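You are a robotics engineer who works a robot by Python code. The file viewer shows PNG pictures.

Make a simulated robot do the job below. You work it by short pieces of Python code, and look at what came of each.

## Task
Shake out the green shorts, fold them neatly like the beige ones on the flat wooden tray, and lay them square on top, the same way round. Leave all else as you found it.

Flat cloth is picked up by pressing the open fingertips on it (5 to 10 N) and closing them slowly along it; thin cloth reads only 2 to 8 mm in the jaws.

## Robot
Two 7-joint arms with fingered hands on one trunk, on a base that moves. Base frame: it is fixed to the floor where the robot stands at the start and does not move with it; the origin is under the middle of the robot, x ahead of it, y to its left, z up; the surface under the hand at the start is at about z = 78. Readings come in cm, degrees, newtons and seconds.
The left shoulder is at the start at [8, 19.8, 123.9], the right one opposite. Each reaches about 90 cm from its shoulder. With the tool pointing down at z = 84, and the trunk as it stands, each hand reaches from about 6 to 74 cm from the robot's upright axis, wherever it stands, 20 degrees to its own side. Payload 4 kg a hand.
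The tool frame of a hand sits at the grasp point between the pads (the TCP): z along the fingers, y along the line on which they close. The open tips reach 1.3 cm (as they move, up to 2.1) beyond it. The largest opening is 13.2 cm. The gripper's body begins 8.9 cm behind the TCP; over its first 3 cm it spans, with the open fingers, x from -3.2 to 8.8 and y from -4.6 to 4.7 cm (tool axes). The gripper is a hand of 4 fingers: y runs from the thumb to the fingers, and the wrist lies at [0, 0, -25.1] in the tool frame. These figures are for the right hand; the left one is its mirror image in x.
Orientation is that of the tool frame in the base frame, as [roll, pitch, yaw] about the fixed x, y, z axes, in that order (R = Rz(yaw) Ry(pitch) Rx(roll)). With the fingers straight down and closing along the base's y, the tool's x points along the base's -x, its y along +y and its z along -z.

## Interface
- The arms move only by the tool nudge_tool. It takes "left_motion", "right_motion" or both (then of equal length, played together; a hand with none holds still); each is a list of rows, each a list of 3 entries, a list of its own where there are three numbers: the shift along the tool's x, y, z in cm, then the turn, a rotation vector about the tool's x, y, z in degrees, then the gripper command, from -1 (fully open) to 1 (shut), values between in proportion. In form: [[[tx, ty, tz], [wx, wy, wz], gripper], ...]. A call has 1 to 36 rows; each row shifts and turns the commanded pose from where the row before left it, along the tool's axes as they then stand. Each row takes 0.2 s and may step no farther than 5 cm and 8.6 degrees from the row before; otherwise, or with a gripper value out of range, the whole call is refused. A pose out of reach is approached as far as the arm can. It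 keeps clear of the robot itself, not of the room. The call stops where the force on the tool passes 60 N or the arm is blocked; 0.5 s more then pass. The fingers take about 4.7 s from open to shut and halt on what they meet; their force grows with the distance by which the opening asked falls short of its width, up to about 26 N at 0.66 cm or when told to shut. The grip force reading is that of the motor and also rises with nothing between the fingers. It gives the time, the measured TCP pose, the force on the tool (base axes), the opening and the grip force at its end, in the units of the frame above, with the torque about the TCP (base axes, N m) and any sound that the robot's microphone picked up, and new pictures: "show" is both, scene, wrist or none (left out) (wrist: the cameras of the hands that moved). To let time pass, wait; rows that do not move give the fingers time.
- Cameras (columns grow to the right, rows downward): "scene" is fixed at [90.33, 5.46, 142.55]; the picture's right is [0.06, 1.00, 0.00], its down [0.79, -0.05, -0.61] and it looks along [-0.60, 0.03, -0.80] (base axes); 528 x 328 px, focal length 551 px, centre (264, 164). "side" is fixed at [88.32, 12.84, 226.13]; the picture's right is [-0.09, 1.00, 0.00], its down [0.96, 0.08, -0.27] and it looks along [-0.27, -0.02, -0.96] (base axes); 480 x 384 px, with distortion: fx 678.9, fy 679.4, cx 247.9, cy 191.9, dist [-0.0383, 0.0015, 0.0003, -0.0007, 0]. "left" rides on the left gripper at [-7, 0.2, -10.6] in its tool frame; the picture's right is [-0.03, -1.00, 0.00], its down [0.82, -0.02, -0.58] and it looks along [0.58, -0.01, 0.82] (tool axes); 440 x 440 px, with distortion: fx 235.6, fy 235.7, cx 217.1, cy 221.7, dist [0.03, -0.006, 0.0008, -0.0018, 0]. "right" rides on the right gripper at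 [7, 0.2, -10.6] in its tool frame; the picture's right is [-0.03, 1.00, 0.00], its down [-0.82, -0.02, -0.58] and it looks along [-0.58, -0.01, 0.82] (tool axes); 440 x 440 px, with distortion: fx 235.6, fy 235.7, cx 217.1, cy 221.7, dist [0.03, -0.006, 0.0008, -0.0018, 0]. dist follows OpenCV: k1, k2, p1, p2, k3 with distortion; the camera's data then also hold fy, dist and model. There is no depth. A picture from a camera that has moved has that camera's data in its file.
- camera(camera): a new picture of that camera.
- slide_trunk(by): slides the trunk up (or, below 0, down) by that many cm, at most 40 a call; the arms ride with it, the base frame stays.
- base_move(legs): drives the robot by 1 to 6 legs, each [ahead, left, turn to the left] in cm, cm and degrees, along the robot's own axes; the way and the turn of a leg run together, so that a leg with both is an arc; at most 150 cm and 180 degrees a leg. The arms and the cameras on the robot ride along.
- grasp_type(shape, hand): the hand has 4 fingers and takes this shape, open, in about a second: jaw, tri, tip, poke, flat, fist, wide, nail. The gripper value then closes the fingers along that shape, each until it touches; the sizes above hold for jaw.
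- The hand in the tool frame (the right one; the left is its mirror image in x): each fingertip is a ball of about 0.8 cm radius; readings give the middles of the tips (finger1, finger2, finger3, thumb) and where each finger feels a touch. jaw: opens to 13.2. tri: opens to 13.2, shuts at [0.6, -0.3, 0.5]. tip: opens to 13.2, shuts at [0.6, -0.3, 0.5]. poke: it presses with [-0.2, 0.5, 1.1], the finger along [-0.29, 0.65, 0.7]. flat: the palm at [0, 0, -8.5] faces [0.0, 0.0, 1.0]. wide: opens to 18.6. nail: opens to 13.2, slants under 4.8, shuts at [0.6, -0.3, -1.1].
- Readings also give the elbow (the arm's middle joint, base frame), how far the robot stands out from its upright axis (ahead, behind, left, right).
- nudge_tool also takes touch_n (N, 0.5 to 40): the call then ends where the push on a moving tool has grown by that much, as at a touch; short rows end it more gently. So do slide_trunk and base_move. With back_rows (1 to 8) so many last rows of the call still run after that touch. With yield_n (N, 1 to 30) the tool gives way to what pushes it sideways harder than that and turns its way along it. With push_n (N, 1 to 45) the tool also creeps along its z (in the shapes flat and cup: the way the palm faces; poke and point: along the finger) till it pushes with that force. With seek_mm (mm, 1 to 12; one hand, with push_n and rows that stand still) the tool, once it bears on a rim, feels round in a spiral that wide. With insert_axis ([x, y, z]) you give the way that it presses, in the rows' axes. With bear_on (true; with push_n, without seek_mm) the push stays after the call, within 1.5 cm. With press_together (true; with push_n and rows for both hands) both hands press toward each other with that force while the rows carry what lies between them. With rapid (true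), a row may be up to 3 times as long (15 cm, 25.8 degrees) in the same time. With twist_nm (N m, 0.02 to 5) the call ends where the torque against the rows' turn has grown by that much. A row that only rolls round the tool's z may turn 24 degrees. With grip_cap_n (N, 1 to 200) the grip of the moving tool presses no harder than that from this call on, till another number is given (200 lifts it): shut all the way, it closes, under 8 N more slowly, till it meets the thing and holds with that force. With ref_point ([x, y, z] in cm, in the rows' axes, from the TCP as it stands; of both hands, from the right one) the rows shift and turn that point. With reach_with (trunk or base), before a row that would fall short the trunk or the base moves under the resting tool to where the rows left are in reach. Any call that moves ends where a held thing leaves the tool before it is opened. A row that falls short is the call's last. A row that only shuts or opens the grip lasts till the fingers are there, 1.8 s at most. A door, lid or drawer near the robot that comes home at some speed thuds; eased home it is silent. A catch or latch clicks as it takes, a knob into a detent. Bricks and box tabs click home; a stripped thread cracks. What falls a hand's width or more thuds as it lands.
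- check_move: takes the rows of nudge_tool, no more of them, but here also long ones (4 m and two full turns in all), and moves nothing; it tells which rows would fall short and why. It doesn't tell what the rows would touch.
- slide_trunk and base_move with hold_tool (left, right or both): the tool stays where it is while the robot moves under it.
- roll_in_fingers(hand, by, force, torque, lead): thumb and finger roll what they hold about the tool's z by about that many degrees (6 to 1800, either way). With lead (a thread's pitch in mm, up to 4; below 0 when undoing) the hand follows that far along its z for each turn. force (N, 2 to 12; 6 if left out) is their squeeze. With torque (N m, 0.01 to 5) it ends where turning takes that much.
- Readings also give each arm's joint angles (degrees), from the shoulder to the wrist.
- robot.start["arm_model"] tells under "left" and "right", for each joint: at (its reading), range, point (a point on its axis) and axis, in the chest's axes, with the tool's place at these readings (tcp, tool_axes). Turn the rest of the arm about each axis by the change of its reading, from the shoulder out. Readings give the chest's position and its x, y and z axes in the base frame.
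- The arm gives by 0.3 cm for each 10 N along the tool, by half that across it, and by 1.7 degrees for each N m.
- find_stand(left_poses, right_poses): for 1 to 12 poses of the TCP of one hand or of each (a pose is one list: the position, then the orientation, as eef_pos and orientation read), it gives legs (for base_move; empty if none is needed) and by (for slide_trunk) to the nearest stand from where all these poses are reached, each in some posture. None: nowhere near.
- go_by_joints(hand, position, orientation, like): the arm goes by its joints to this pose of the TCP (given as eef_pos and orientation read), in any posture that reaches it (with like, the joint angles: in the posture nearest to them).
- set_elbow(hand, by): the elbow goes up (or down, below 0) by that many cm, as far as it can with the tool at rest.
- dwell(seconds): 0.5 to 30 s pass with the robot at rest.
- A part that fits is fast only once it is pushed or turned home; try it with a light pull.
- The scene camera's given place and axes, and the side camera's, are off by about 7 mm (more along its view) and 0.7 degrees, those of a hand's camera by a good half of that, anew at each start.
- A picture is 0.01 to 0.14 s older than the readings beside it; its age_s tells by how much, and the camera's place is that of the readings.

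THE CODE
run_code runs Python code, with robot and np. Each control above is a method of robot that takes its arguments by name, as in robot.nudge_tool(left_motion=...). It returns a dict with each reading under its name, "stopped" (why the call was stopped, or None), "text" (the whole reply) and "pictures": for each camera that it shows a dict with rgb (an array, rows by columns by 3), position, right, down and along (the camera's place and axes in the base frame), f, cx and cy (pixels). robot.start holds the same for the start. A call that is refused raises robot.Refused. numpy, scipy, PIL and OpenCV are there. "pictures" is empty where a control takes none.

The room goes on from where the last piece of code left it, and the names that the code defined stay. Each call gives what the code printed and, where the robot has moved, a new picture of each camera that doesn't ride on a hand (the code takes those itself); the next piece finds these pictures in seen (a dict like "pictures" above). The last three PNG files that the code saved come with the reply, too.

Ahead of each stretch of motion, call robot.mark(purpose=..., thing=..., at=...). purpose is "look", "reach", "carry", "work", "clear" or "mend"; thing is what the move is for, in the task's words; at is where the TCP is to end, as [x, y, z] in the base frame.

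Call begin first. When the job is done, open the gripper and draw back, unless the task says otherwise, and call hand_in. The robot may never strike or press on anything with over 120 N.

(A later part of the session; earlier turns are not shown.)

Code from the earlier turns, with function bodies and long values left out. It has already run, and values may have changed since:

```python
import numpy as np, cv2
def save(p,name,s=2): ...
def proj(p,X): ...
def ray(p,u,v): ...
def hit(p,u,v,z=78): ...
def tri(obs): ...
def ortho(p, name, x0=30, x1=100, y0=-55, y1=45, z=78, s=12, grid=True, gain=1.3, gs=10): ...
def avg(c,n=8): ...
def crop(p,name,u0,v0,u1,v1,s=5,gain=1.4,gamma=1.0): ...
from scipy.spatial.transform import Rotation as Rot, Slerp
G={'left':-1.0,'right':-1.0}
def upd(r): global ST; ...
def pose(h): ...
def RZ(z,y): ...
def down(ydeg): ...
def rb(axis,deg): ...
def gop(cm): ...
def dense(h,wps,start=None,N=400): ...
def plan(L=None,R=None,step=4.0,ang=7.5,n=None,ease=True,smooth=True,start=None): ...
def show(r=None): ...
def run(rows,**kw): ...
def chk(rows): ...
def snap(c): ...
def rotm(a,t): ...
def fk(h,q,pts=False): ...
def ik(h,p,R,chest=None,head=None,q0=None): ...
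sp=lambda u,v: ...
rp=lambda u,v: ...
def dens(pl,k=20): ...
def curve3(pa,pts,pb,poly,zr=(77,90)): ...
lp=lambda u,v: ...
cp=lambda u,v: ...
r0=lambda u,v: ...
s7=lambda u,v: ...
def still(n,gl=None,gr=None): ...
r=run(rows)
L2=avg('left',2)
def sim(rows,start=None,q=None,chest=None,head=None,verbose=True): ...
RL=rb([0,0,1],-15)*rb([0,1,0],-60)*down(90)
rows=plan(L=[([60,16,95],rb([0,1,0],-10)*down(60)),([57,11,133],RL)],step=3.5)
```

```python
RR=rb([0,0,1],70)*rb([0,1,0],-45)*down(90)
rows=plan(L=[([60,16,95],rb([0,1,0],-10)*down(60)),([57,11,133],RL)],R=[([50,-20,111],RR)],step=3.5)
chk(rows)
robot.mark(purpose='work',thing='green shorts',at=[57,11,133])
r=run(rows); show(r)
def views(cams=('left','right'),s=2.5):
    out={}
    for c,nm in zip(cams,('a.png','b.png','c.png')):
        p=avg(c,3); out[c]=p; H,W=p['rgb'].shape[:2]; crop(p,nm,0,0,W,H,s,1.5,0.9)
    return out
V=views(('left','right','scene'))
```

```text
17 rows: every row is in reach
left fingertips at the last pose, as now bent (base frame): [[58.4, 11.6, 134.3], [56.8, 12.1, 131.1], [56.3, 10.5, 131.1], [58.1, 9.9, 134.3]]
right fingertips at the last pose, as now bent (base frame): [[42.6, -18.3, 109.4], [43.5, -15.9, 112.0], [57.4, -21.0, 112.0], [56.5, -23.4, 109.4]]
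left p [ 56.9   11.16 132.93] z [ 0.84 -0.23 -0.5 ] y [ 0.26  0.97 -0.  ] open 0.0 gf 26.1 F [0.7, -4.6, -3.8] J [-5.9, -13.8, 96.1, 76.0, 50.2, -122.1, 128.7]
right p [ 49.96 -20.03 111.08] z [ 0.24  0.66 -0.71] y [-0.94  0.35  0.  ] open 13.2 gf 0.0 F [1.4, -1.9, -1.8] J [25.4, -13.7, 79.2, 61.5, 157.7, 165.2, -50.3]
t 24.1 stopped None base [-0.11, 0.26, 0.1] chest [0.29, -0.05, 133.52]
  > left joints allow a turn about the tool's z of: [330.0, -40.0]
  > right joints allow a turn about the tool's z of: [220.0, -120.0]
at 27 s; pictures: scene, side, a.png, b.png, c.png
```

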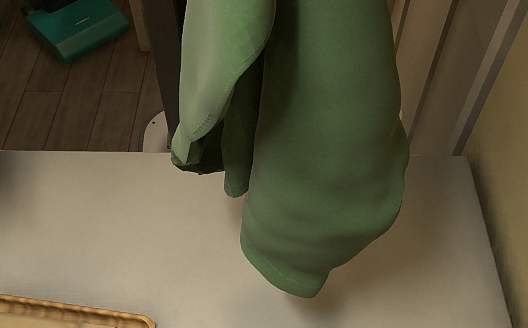

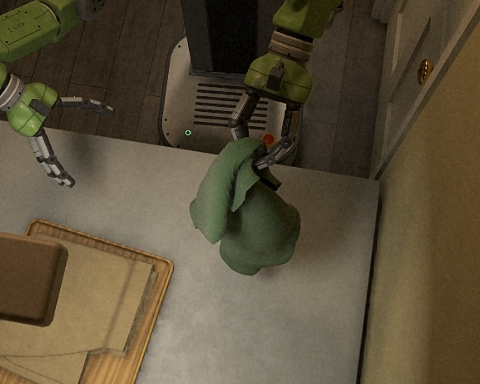

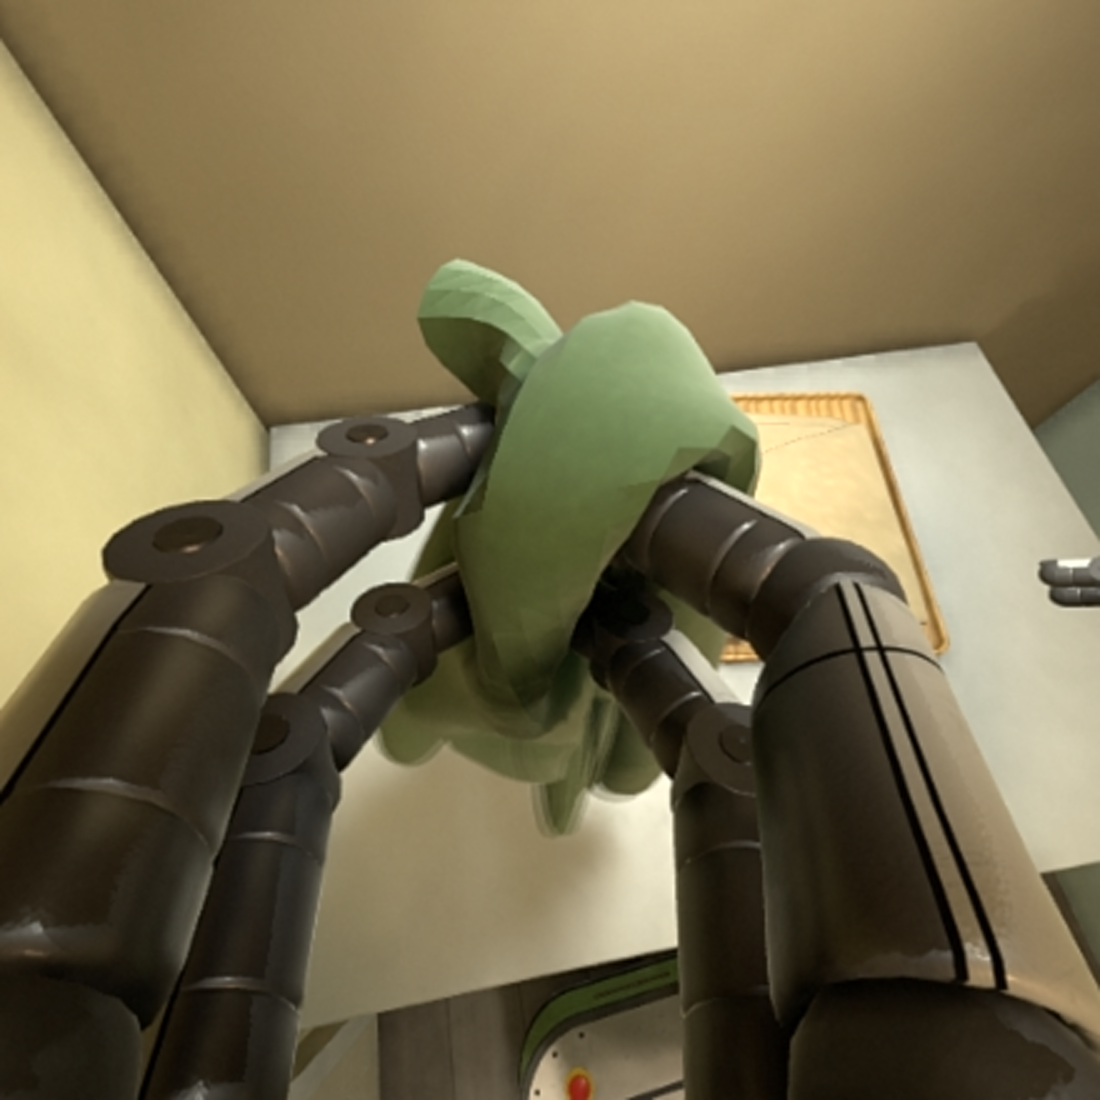

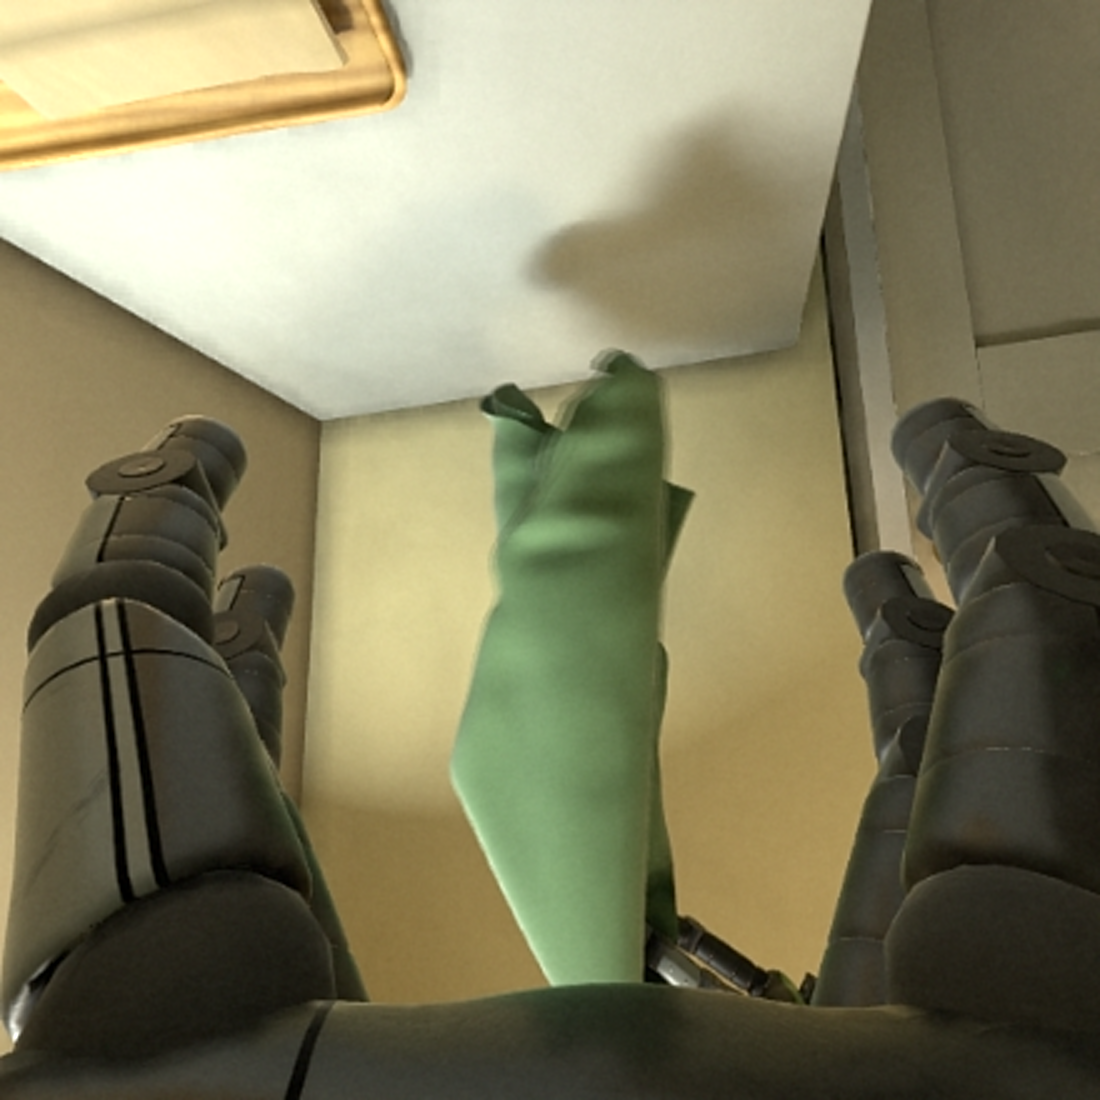

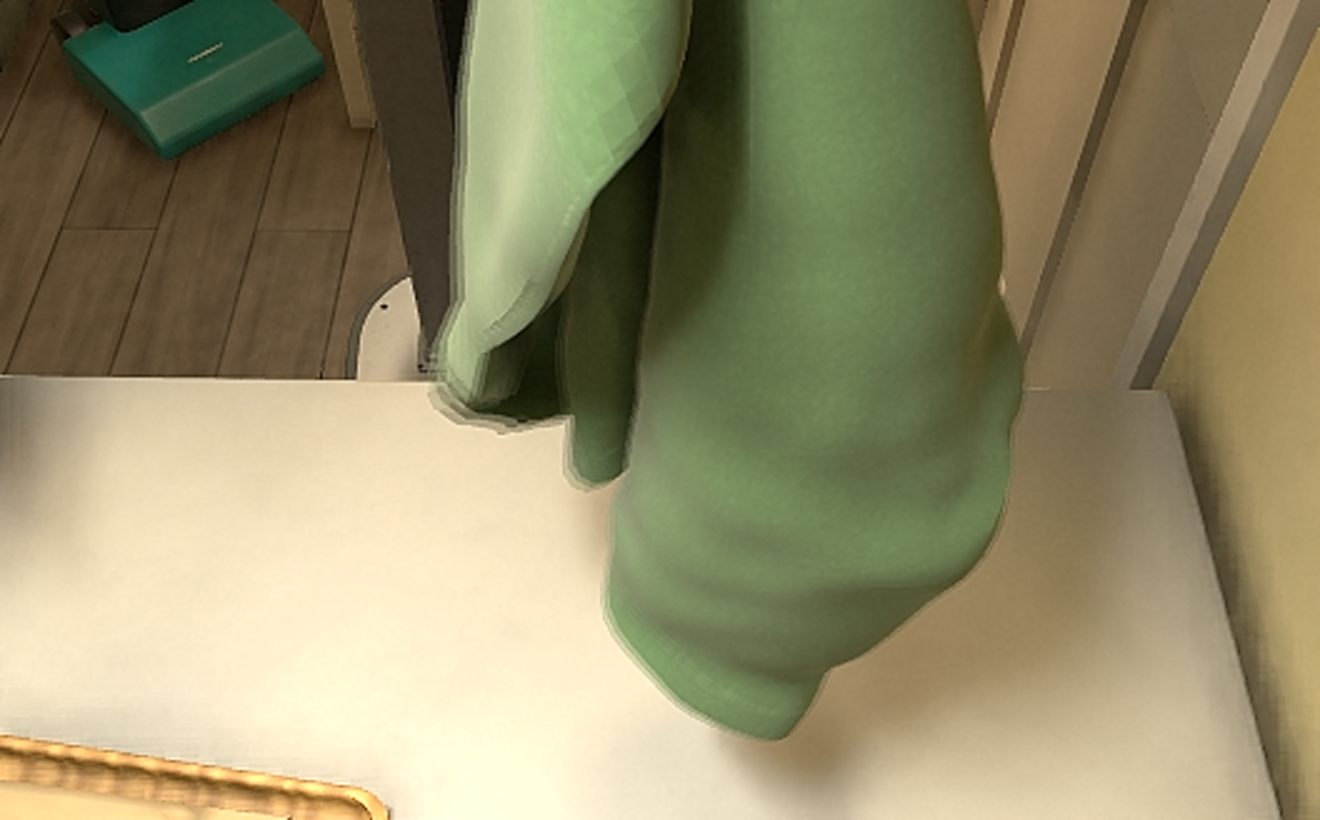

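```python
r=upd(robot.dwell(seconds=1.5))
V={c:snap(c) for c in ('side','right','scene','left')}
crop(V['side'],'a.png',175,110,320,290,6.5,2.0,0.9)
q=dict(V['right']); q['rgb']=np.asarray(q['rgb'])[::-1,::-1]
crop(q,'b.png',130,35,290,315,4.5,1.5,1.0)
crop(V['scene'],'c.png',150,0,430,310,4,1.9,0.9)
```

```text
at 29 s; pictures: scene, side, a.png, b.png, c.png
```

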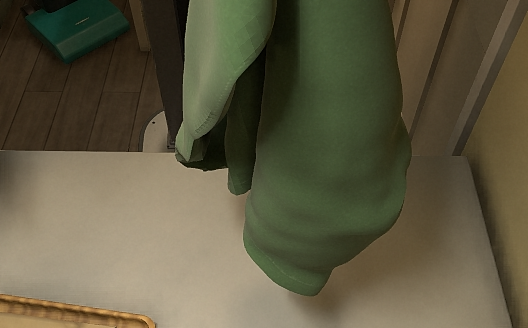

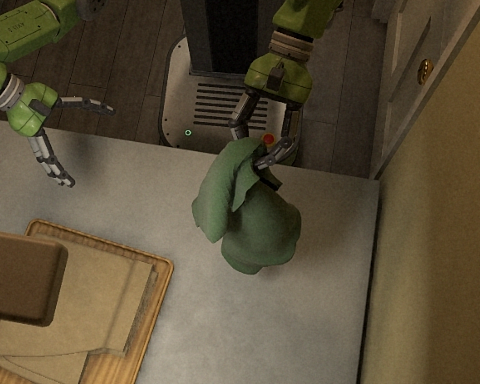

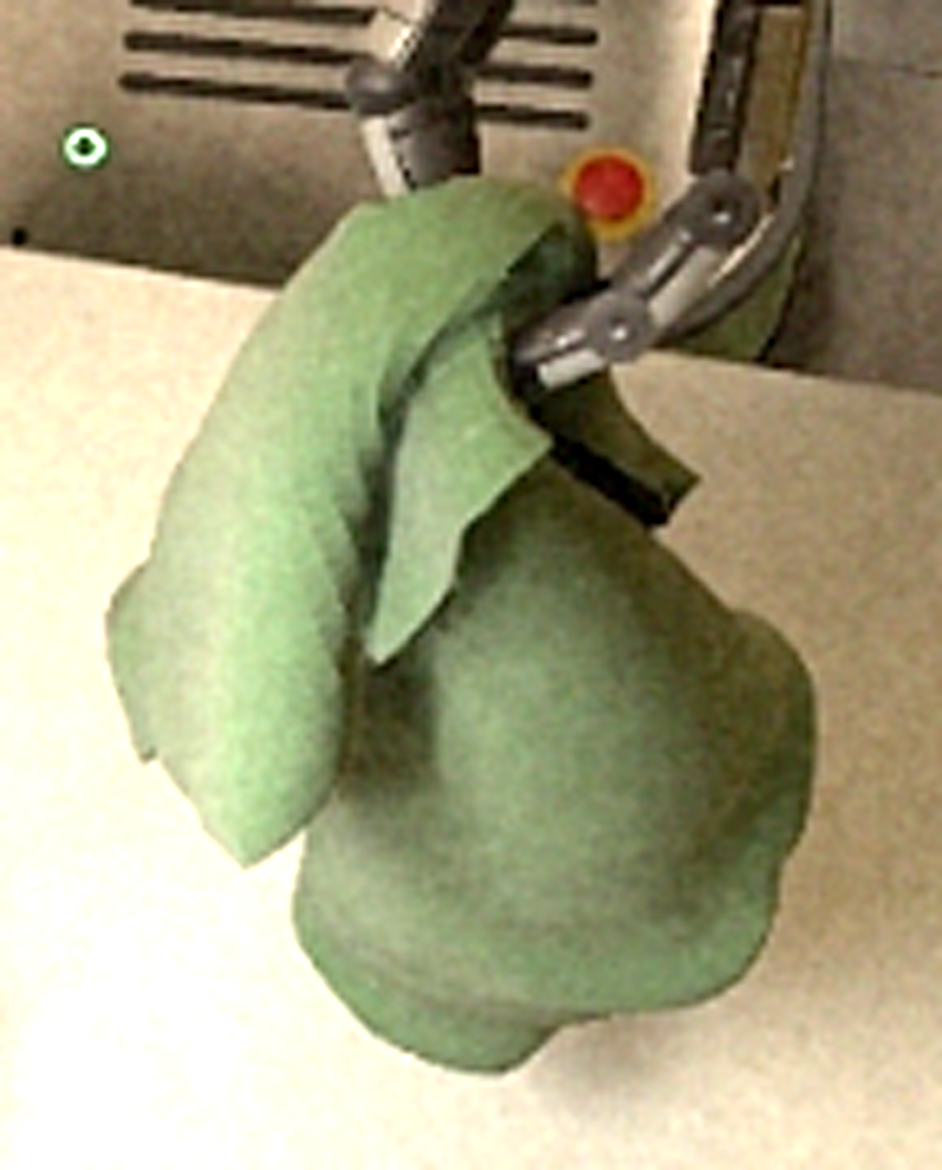

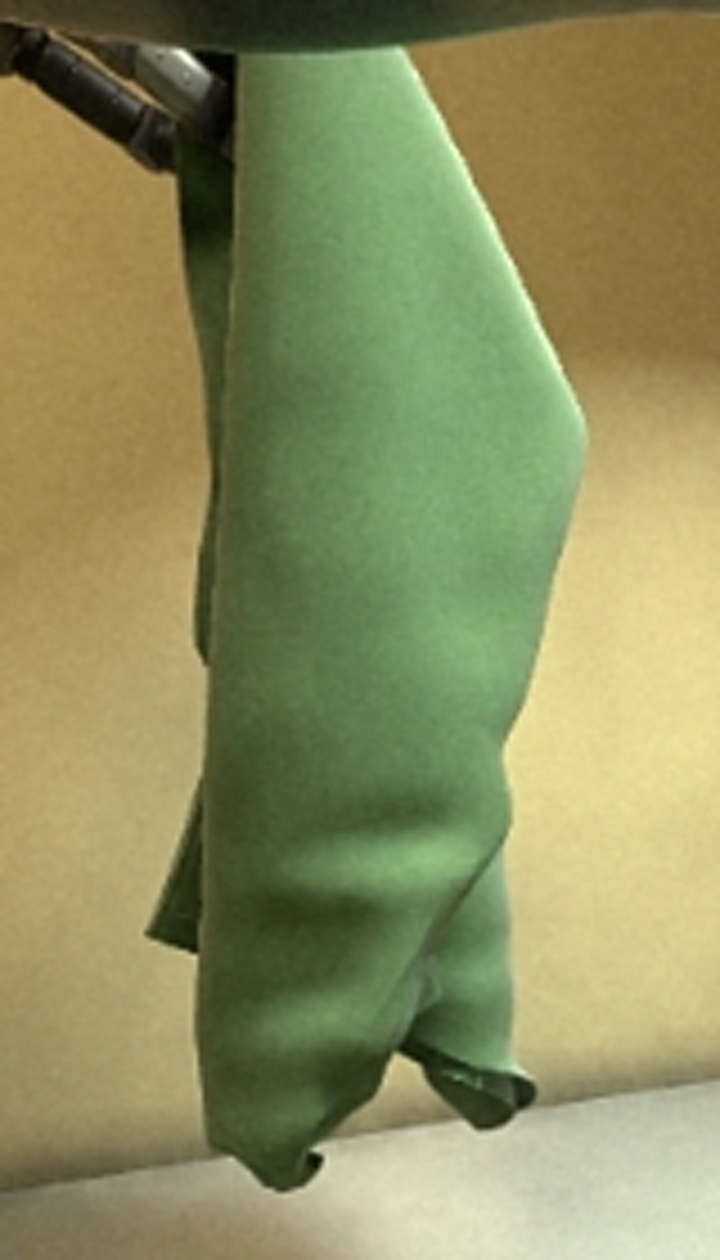

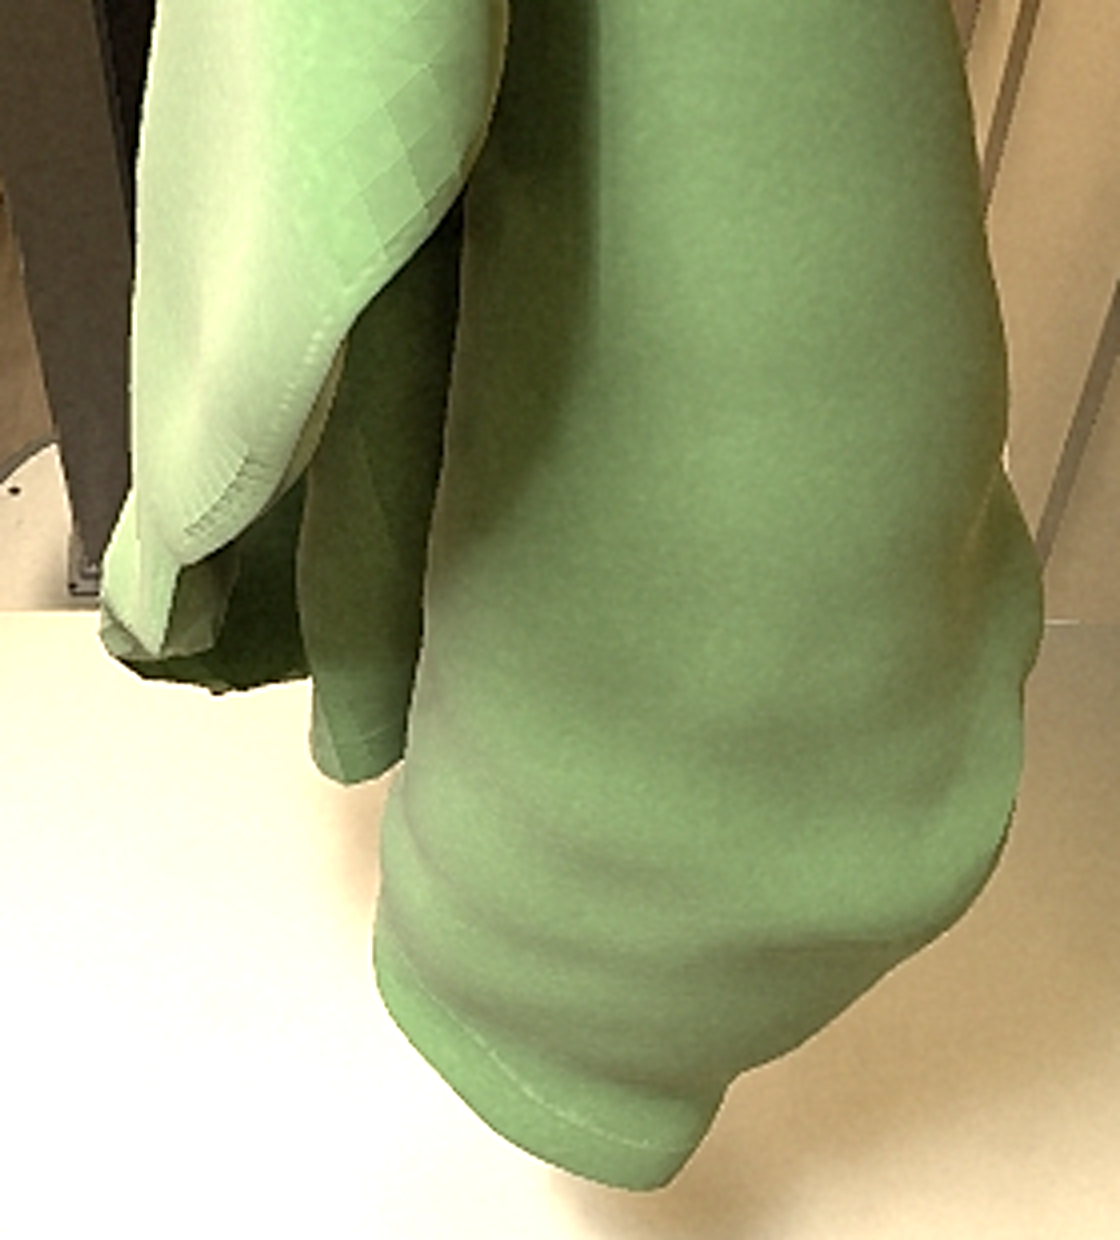

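```python
sa=lambda u,v:(V['side'],175+u/6.5-.42,110+v/6.5-.42)
rb_=lambda u,v:(V['right'],439-(130+u/4.5-.39),439-(35+v/4.5-.39))
sc=lambda u,v:(V['scene'],150+u/4-.37,v/4-.37)
print('knee',tri([sa(248,865),rb_(587,430)]))
print('far hem',tri([sa(500,1072),sc(655,1190),rb_(495,1128)]))
print('near hem',tri([sc(220,692),rb_(285,1190)]))
print('near hem curl',tri([sc(158,655),rb_(322,1158),sa(150,758)]))
print('dark corner',tri([sa(697,480),rb_(147,935)]))
for h in ('left',):
    p,R=pose(h); print(proj(V['side'],p),proj(V['right'],p))
crop(V['left'],'a.png',130,90,320,350,4.5,1.6,0.9)
```

```text
knee (array([ 67.37686952,   5.55801063, 121.31629037]), [0.16251703513211835, 0.16251703513212248])
far hem (array([66.95721107, 11.98436381, 89.72263317]), [0.2931081620319232, 0.5436942240949664, 0.766820360024542])
near hem (array([53.85132499,  1.4002241 , 94.56008709]), [0.783732793922881, 0.7837327939228881])
near hem curl (array([56.43082611,  0.31242961, 96.49205339]), [1.384193626527009, 2.1189848217960487, 3.0879199676794626])
dark corner (array([ 50.75939705,  16.12068407, 100.67187157]), [0.038572804734010126, 0.03857280473400371])
[255.06646415 157.99627769] [248.40884381 378.59460481]
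at 29 s; pictures: a.png
```

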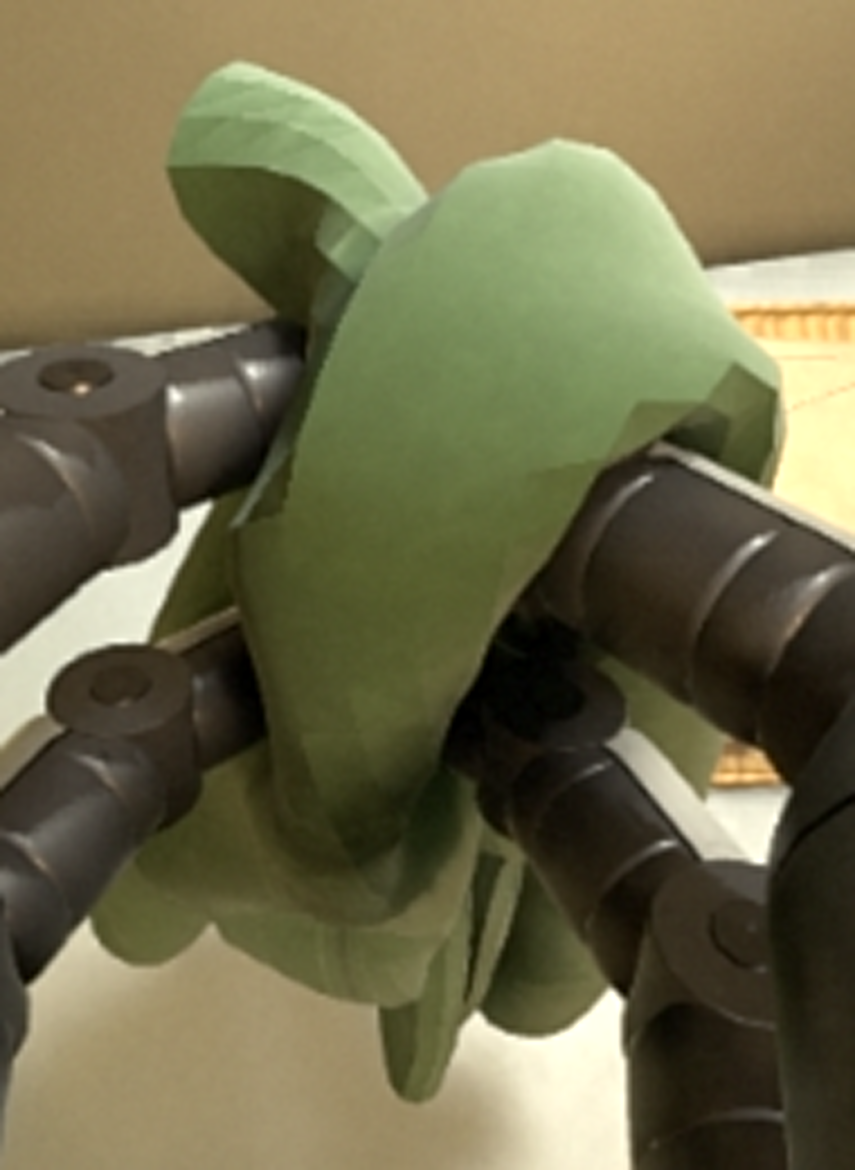

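```python
def world_rows(h,deltas,g=None):
    # deltas: list of (dp_world, rotvec_world_deg)
    p,R=pose(h); rows=[]
    for dp,dr in deltas:
        rows.append([R.inv().apply(dp).tolist(),R.inv().apply(dr).tolist(),G[h] if g is None else g])
        R=Rot.from_rotvec(np.radians(dr))*R
    return rows
Z=([0,0,0],[0,0,0])
dn=([4,0,-11],[0,14,0]); up=([-4,0,11],[0,-14,0])
d=[([4,0,2],[0,-4,0]),dn,Z,up,Z,dn,Z,up,Z,dn,Z,([-6,0,8],[0,-10,0]),Z,Z]
rows={'left_motion':world_rows('left',d)}
print(robot.check_move(**rows)['text'])
robot.mark(purpose='work',thing='green shorts',at=[59,11,132])
r=run(rows,rapid=True); show(r)
r=upd(robot.dwell(seconds=1.5))
def hangviews():
    V={c:snap(c) for c in ('side','right','scene','left')}
    crop(V['side'],'a.png',165,110,330,310,5.5,2.0,0.9)
    q=dict(V['right']); q['rgb']=np.asarray(q['rgb'])[::-1,::-1]
    crop(q,'b.png',110,35,330,335,4,1.5,1.0)
    crop(V['scene'],'c.png',130,0,450,328,3.5,1.9,0.9)
    return V
V=hangviews()
```

```text
every row is in reach
left fingertips at the last pose, as now bent (base frame): [[60.4, 11.6, 133.3], [58.8, 12.1, 130.1], [58.3, 10.6, 130.1], [60.0, 10.0, 133.3]]
left p [ 59.12  11.18 131.91] z [ 0.84 -0.22 -0.5 ] y [ 0.25  0.97 -0.  ] open 0.0 gf 26.0 F [0.1, -3.8, -3.8] J [-5.7, -12.3, 96.2, 70.8, 46.6, -116.3, 125.2]
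right p [ 49.98 -19.97 111.04] z [ 0.24  0.66 -0.71] y [-0.94  0.35  0.  ] open 13.2 gf 0.0 F [3.0, -0.4, -0.9] J [25.4, -14.1, 80.7, 60.4, 157.8, 165.1, -50.1]
t 33.6 stopped None base [-0.1, 0.26, 0.1] chest [0.34, -0.05, 133.12]
  > left joints allow a turn about the tool's z of: [330.0, -40.0]
at 36 s; pictures: scene, side, a.png, b.png, c.png
```

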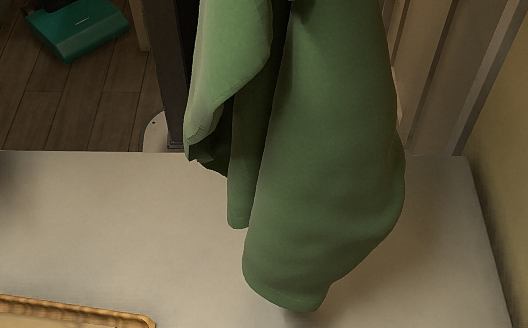

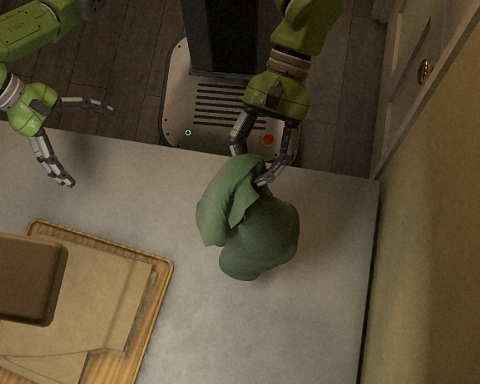

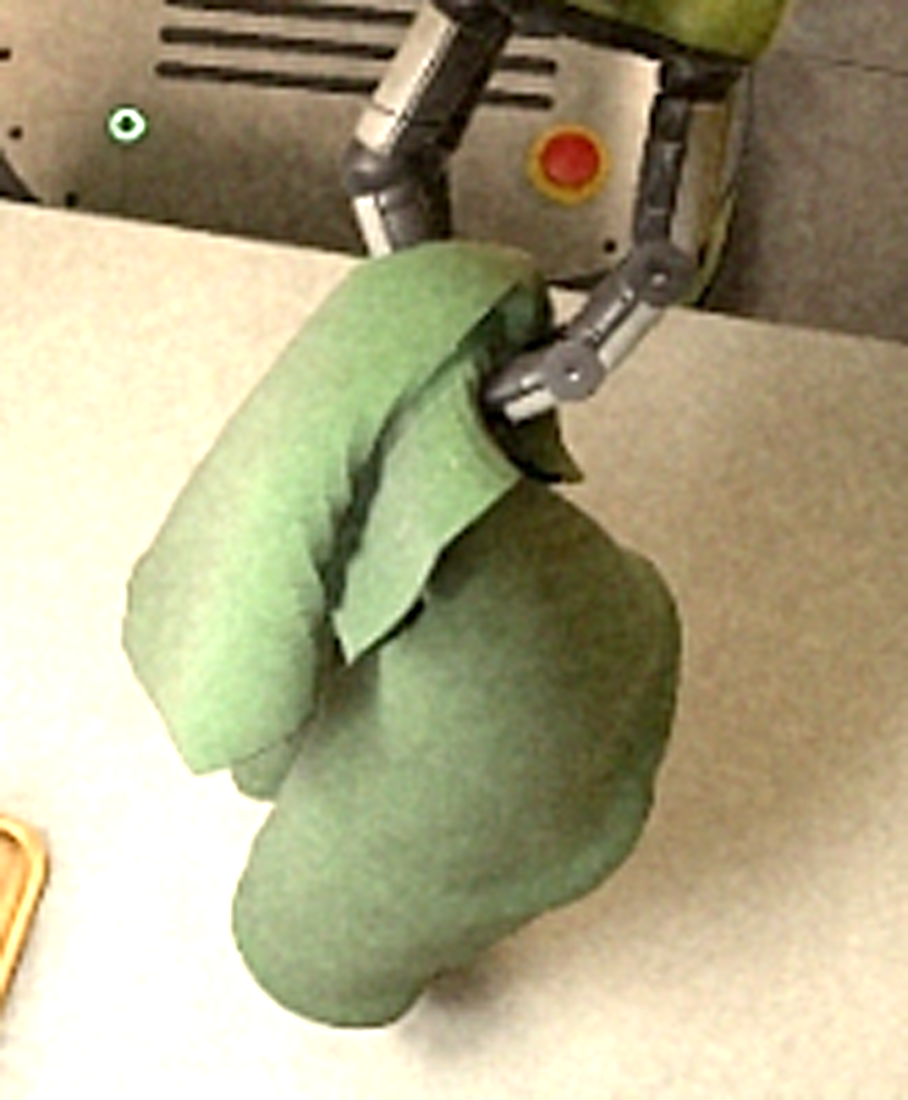

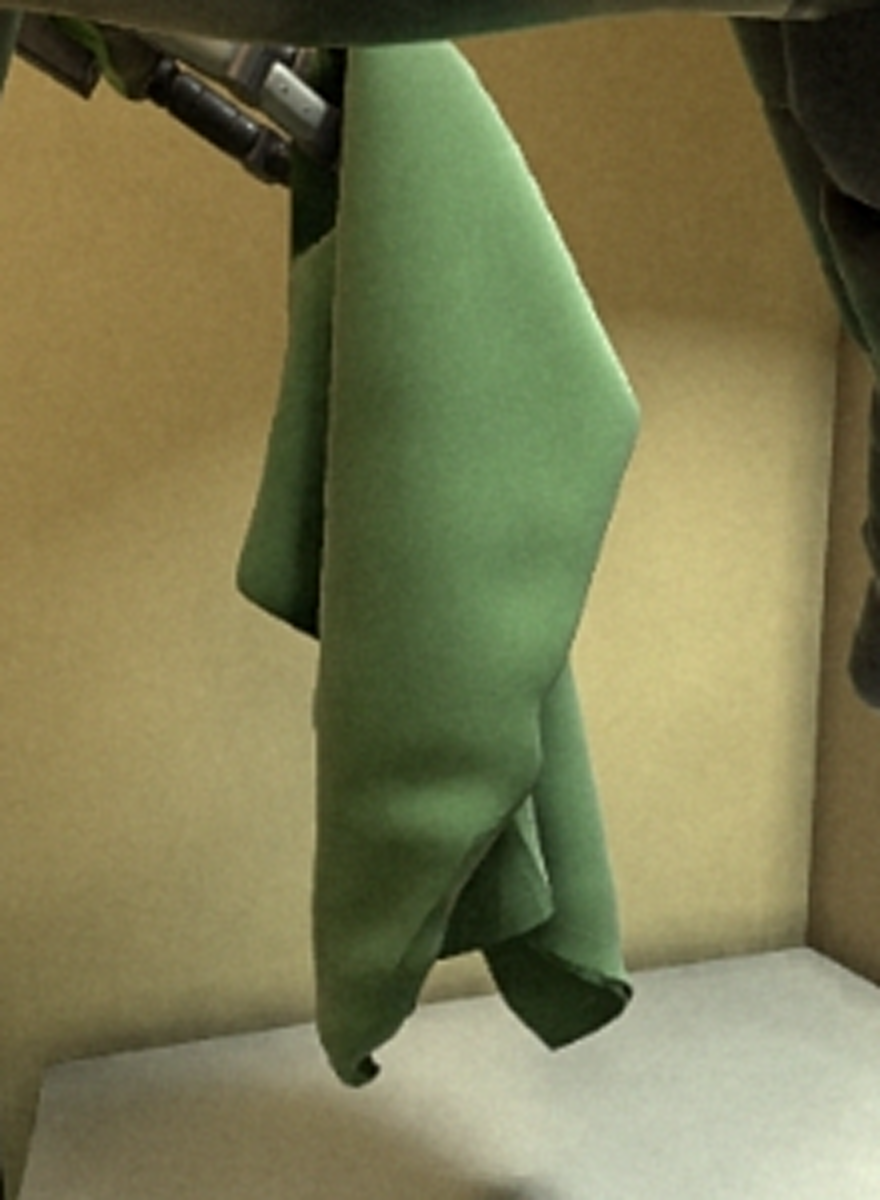

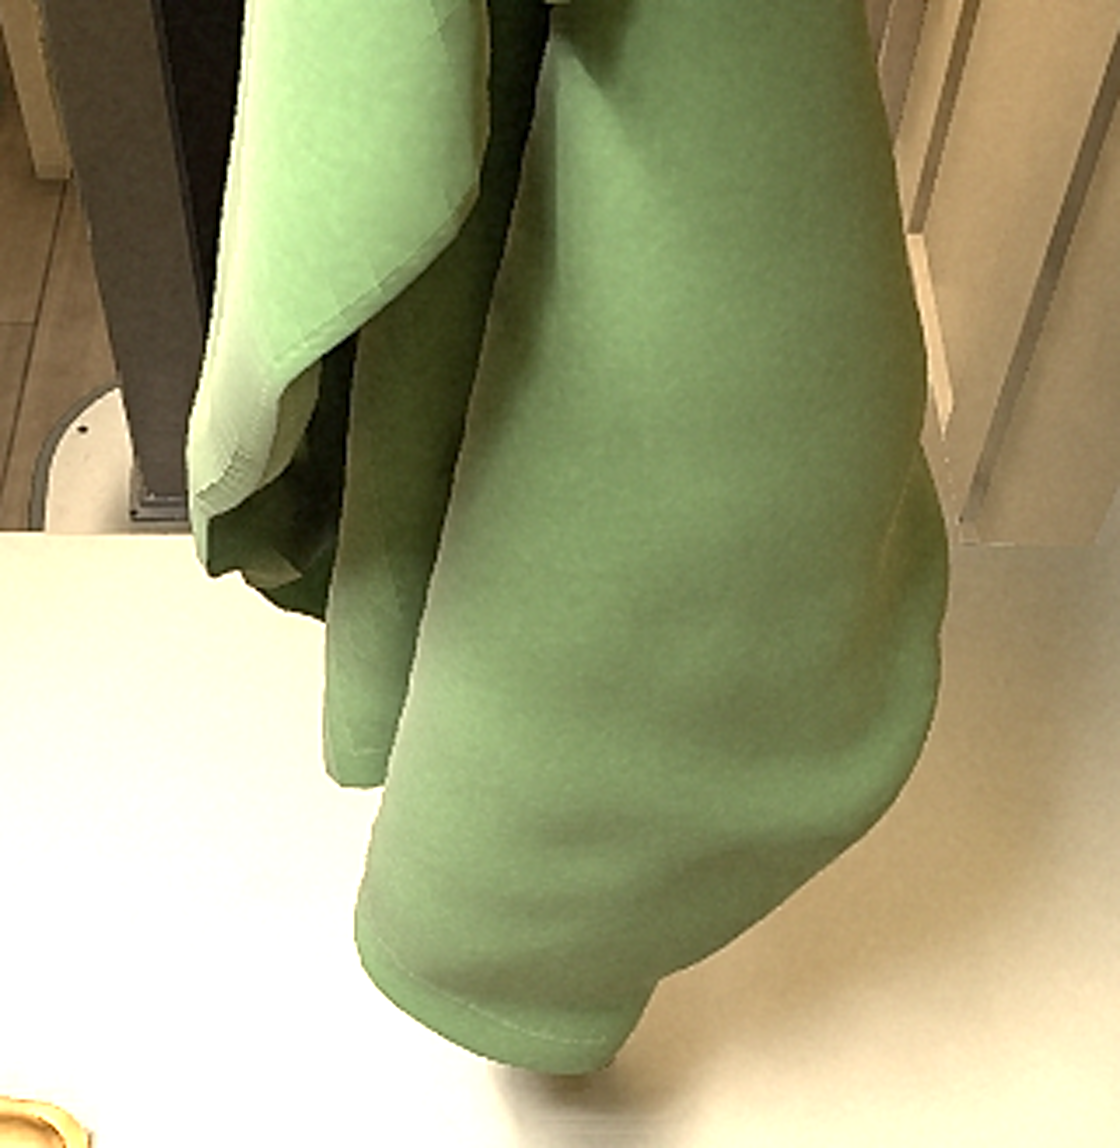

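```python
crop(V['left'],'a.png',130,210,300,370,6,2.2,0.9)
ra=lambda u,v:(V['right'],439-(110+u/4-.37),439-(35+v/4-.37))
o,d_=ray(*ra(240,585))
for y in (4,8,12,16,20):
    X=o+d_*(y-o[1])/d_[1]; print(X.round(1),((proj(V['left'],X)-[130,210])*6).round(0),((proj(V['side'],X)-[165,110])*5.5).round(0))
q=avg('right',6); q['rgb']=q['rgb'][::-1,::-1]
crop(q,'b.png',160,40,240,220,7,2.2,0.9)
```

```text
[ 51.1   4.  113.1] [963. 747.] [281. 272.]
[ 51.7   8.  113.1] [755. 767.] [404. 301.]
[ 52.3  12.  113. ] [544. 787.] [528. 331.]
[ 53.  16. 113.] [330. 809.] [652. 361.]
[ 53.6  20.  112.9] [112. 832.] [776. 391.]
at 41 s; pictures: a.png, b.png
```

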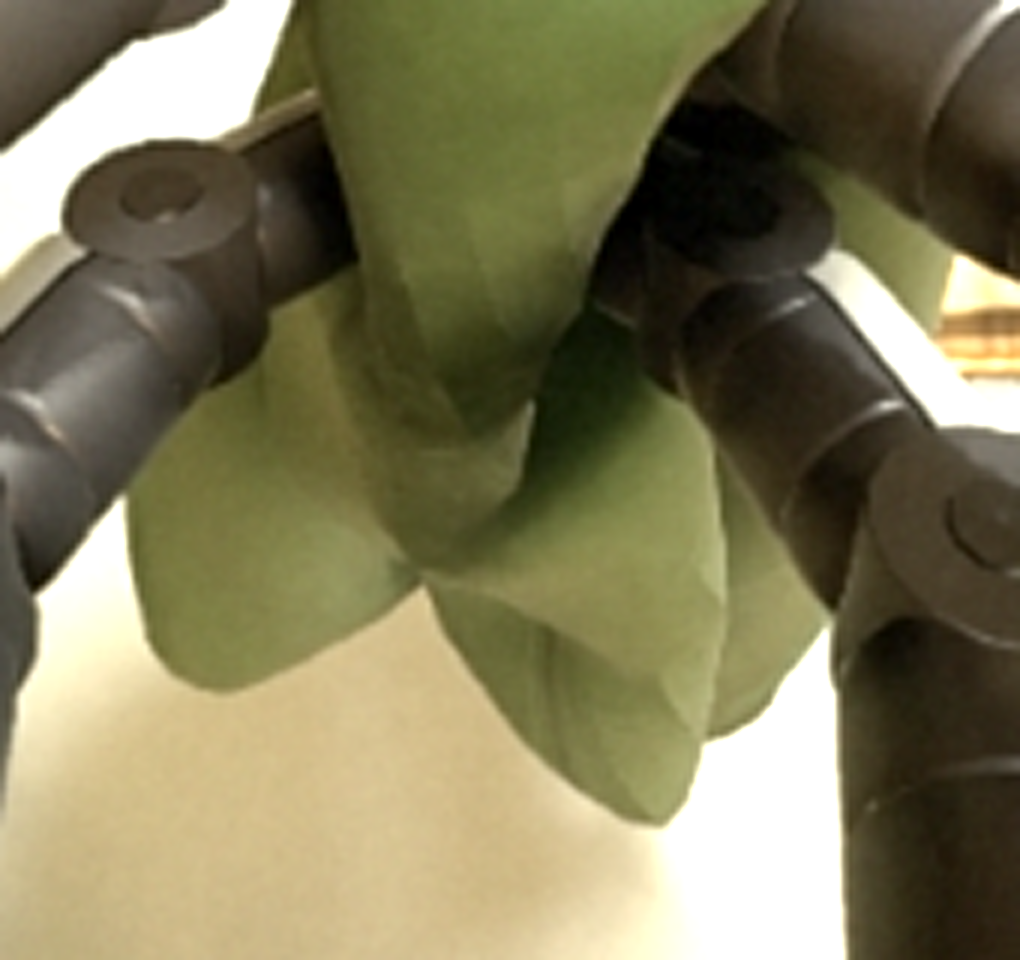

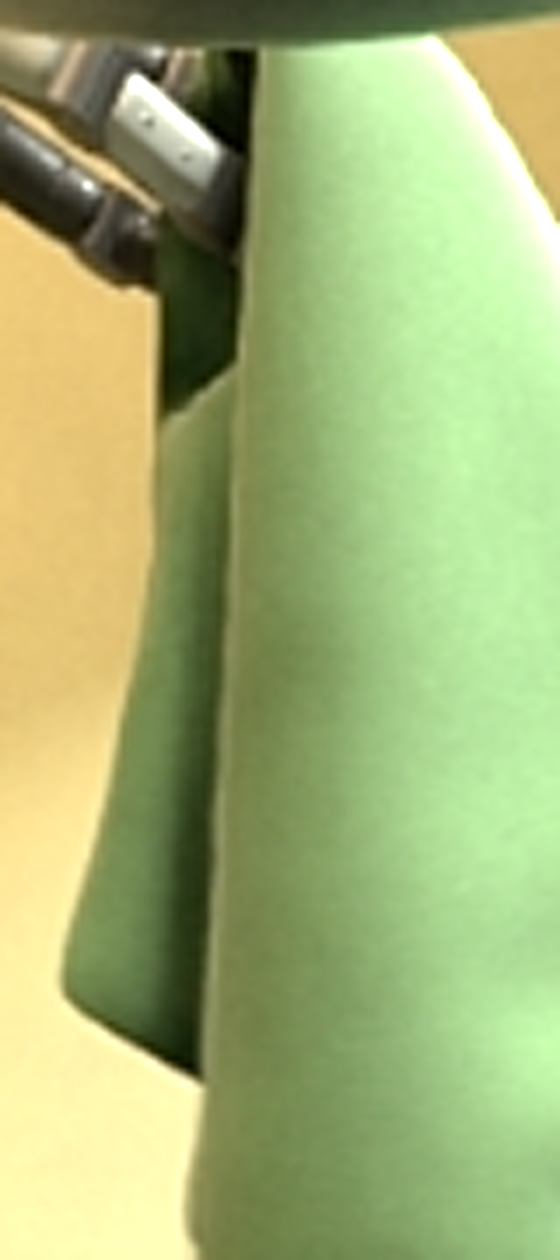

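```python
RL=pose('left')[1]
rows=plan(L=[([76,16,129],rb([0,0,1],-8)*rb([0,1,0],-62)*down(90)),([72,15,117],None),([58,13,104],rb([0,0,1],-8)*rb([0,1,0],-58)*down(90))],step=3.2)
print(robot.check_move(**rows)['text'])
robot.mark(purpose='work',thing='green shorts',at=[58,13,104])
r=run(rows); show(r)
V={c:avg(c,3) for c in ('side','right','scene','left')}
crop(V['side'],'a.png',165,130,350,384,4.5,2.0,0.9)
q=dict(V['right']); q['rgb']=np.asarray(q['rgb'])[::-1,::-1]
crop(q,'b.png',110,135,380,385,4,1.5,1.0)
crop(V['scene'],'c.png',130,0,500,328,3.5,1.9,0.9)
```

```text
every row is in reach
left fingertips at the last pose, as now bent (base frame): [[59.3, 13.6, 105.3], [57.6, 13.9, 102.2], [57.2, 12.4, 102.2], [59.1, 11.9, 105.3]]
left p [ 58.01  13.03 103.99] z [ 0.84 -0.12 -0.53] y [0.14 0.99 0.  ] open 0.0 gf 26.4 F [2.7, -2.9, -1.8] J [-7.2, -41.1, 68.4, 88.6, 19.4, -67.4, 107.4]
right p [ 49.93 -20.01 111.03] z [ 0.24  0.66 -0.71] y [-0.94  0.35  0.  ] open 13.2 gf 0.1 F [3.4, 0.0, -0.9] J [25.4, -13.9, 80.5, 60.3, 157.8, 165.0, -50.1]
t 48.7 stopped None base [-0.11, 0.26, 0.1] chest [0.21, -0.05, 133.12]
  > left joints allow a turn about the tool's z of: [280.0, -60.0]
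at 50 s; pictures: scene, side, a.png, b.png, c.png
```

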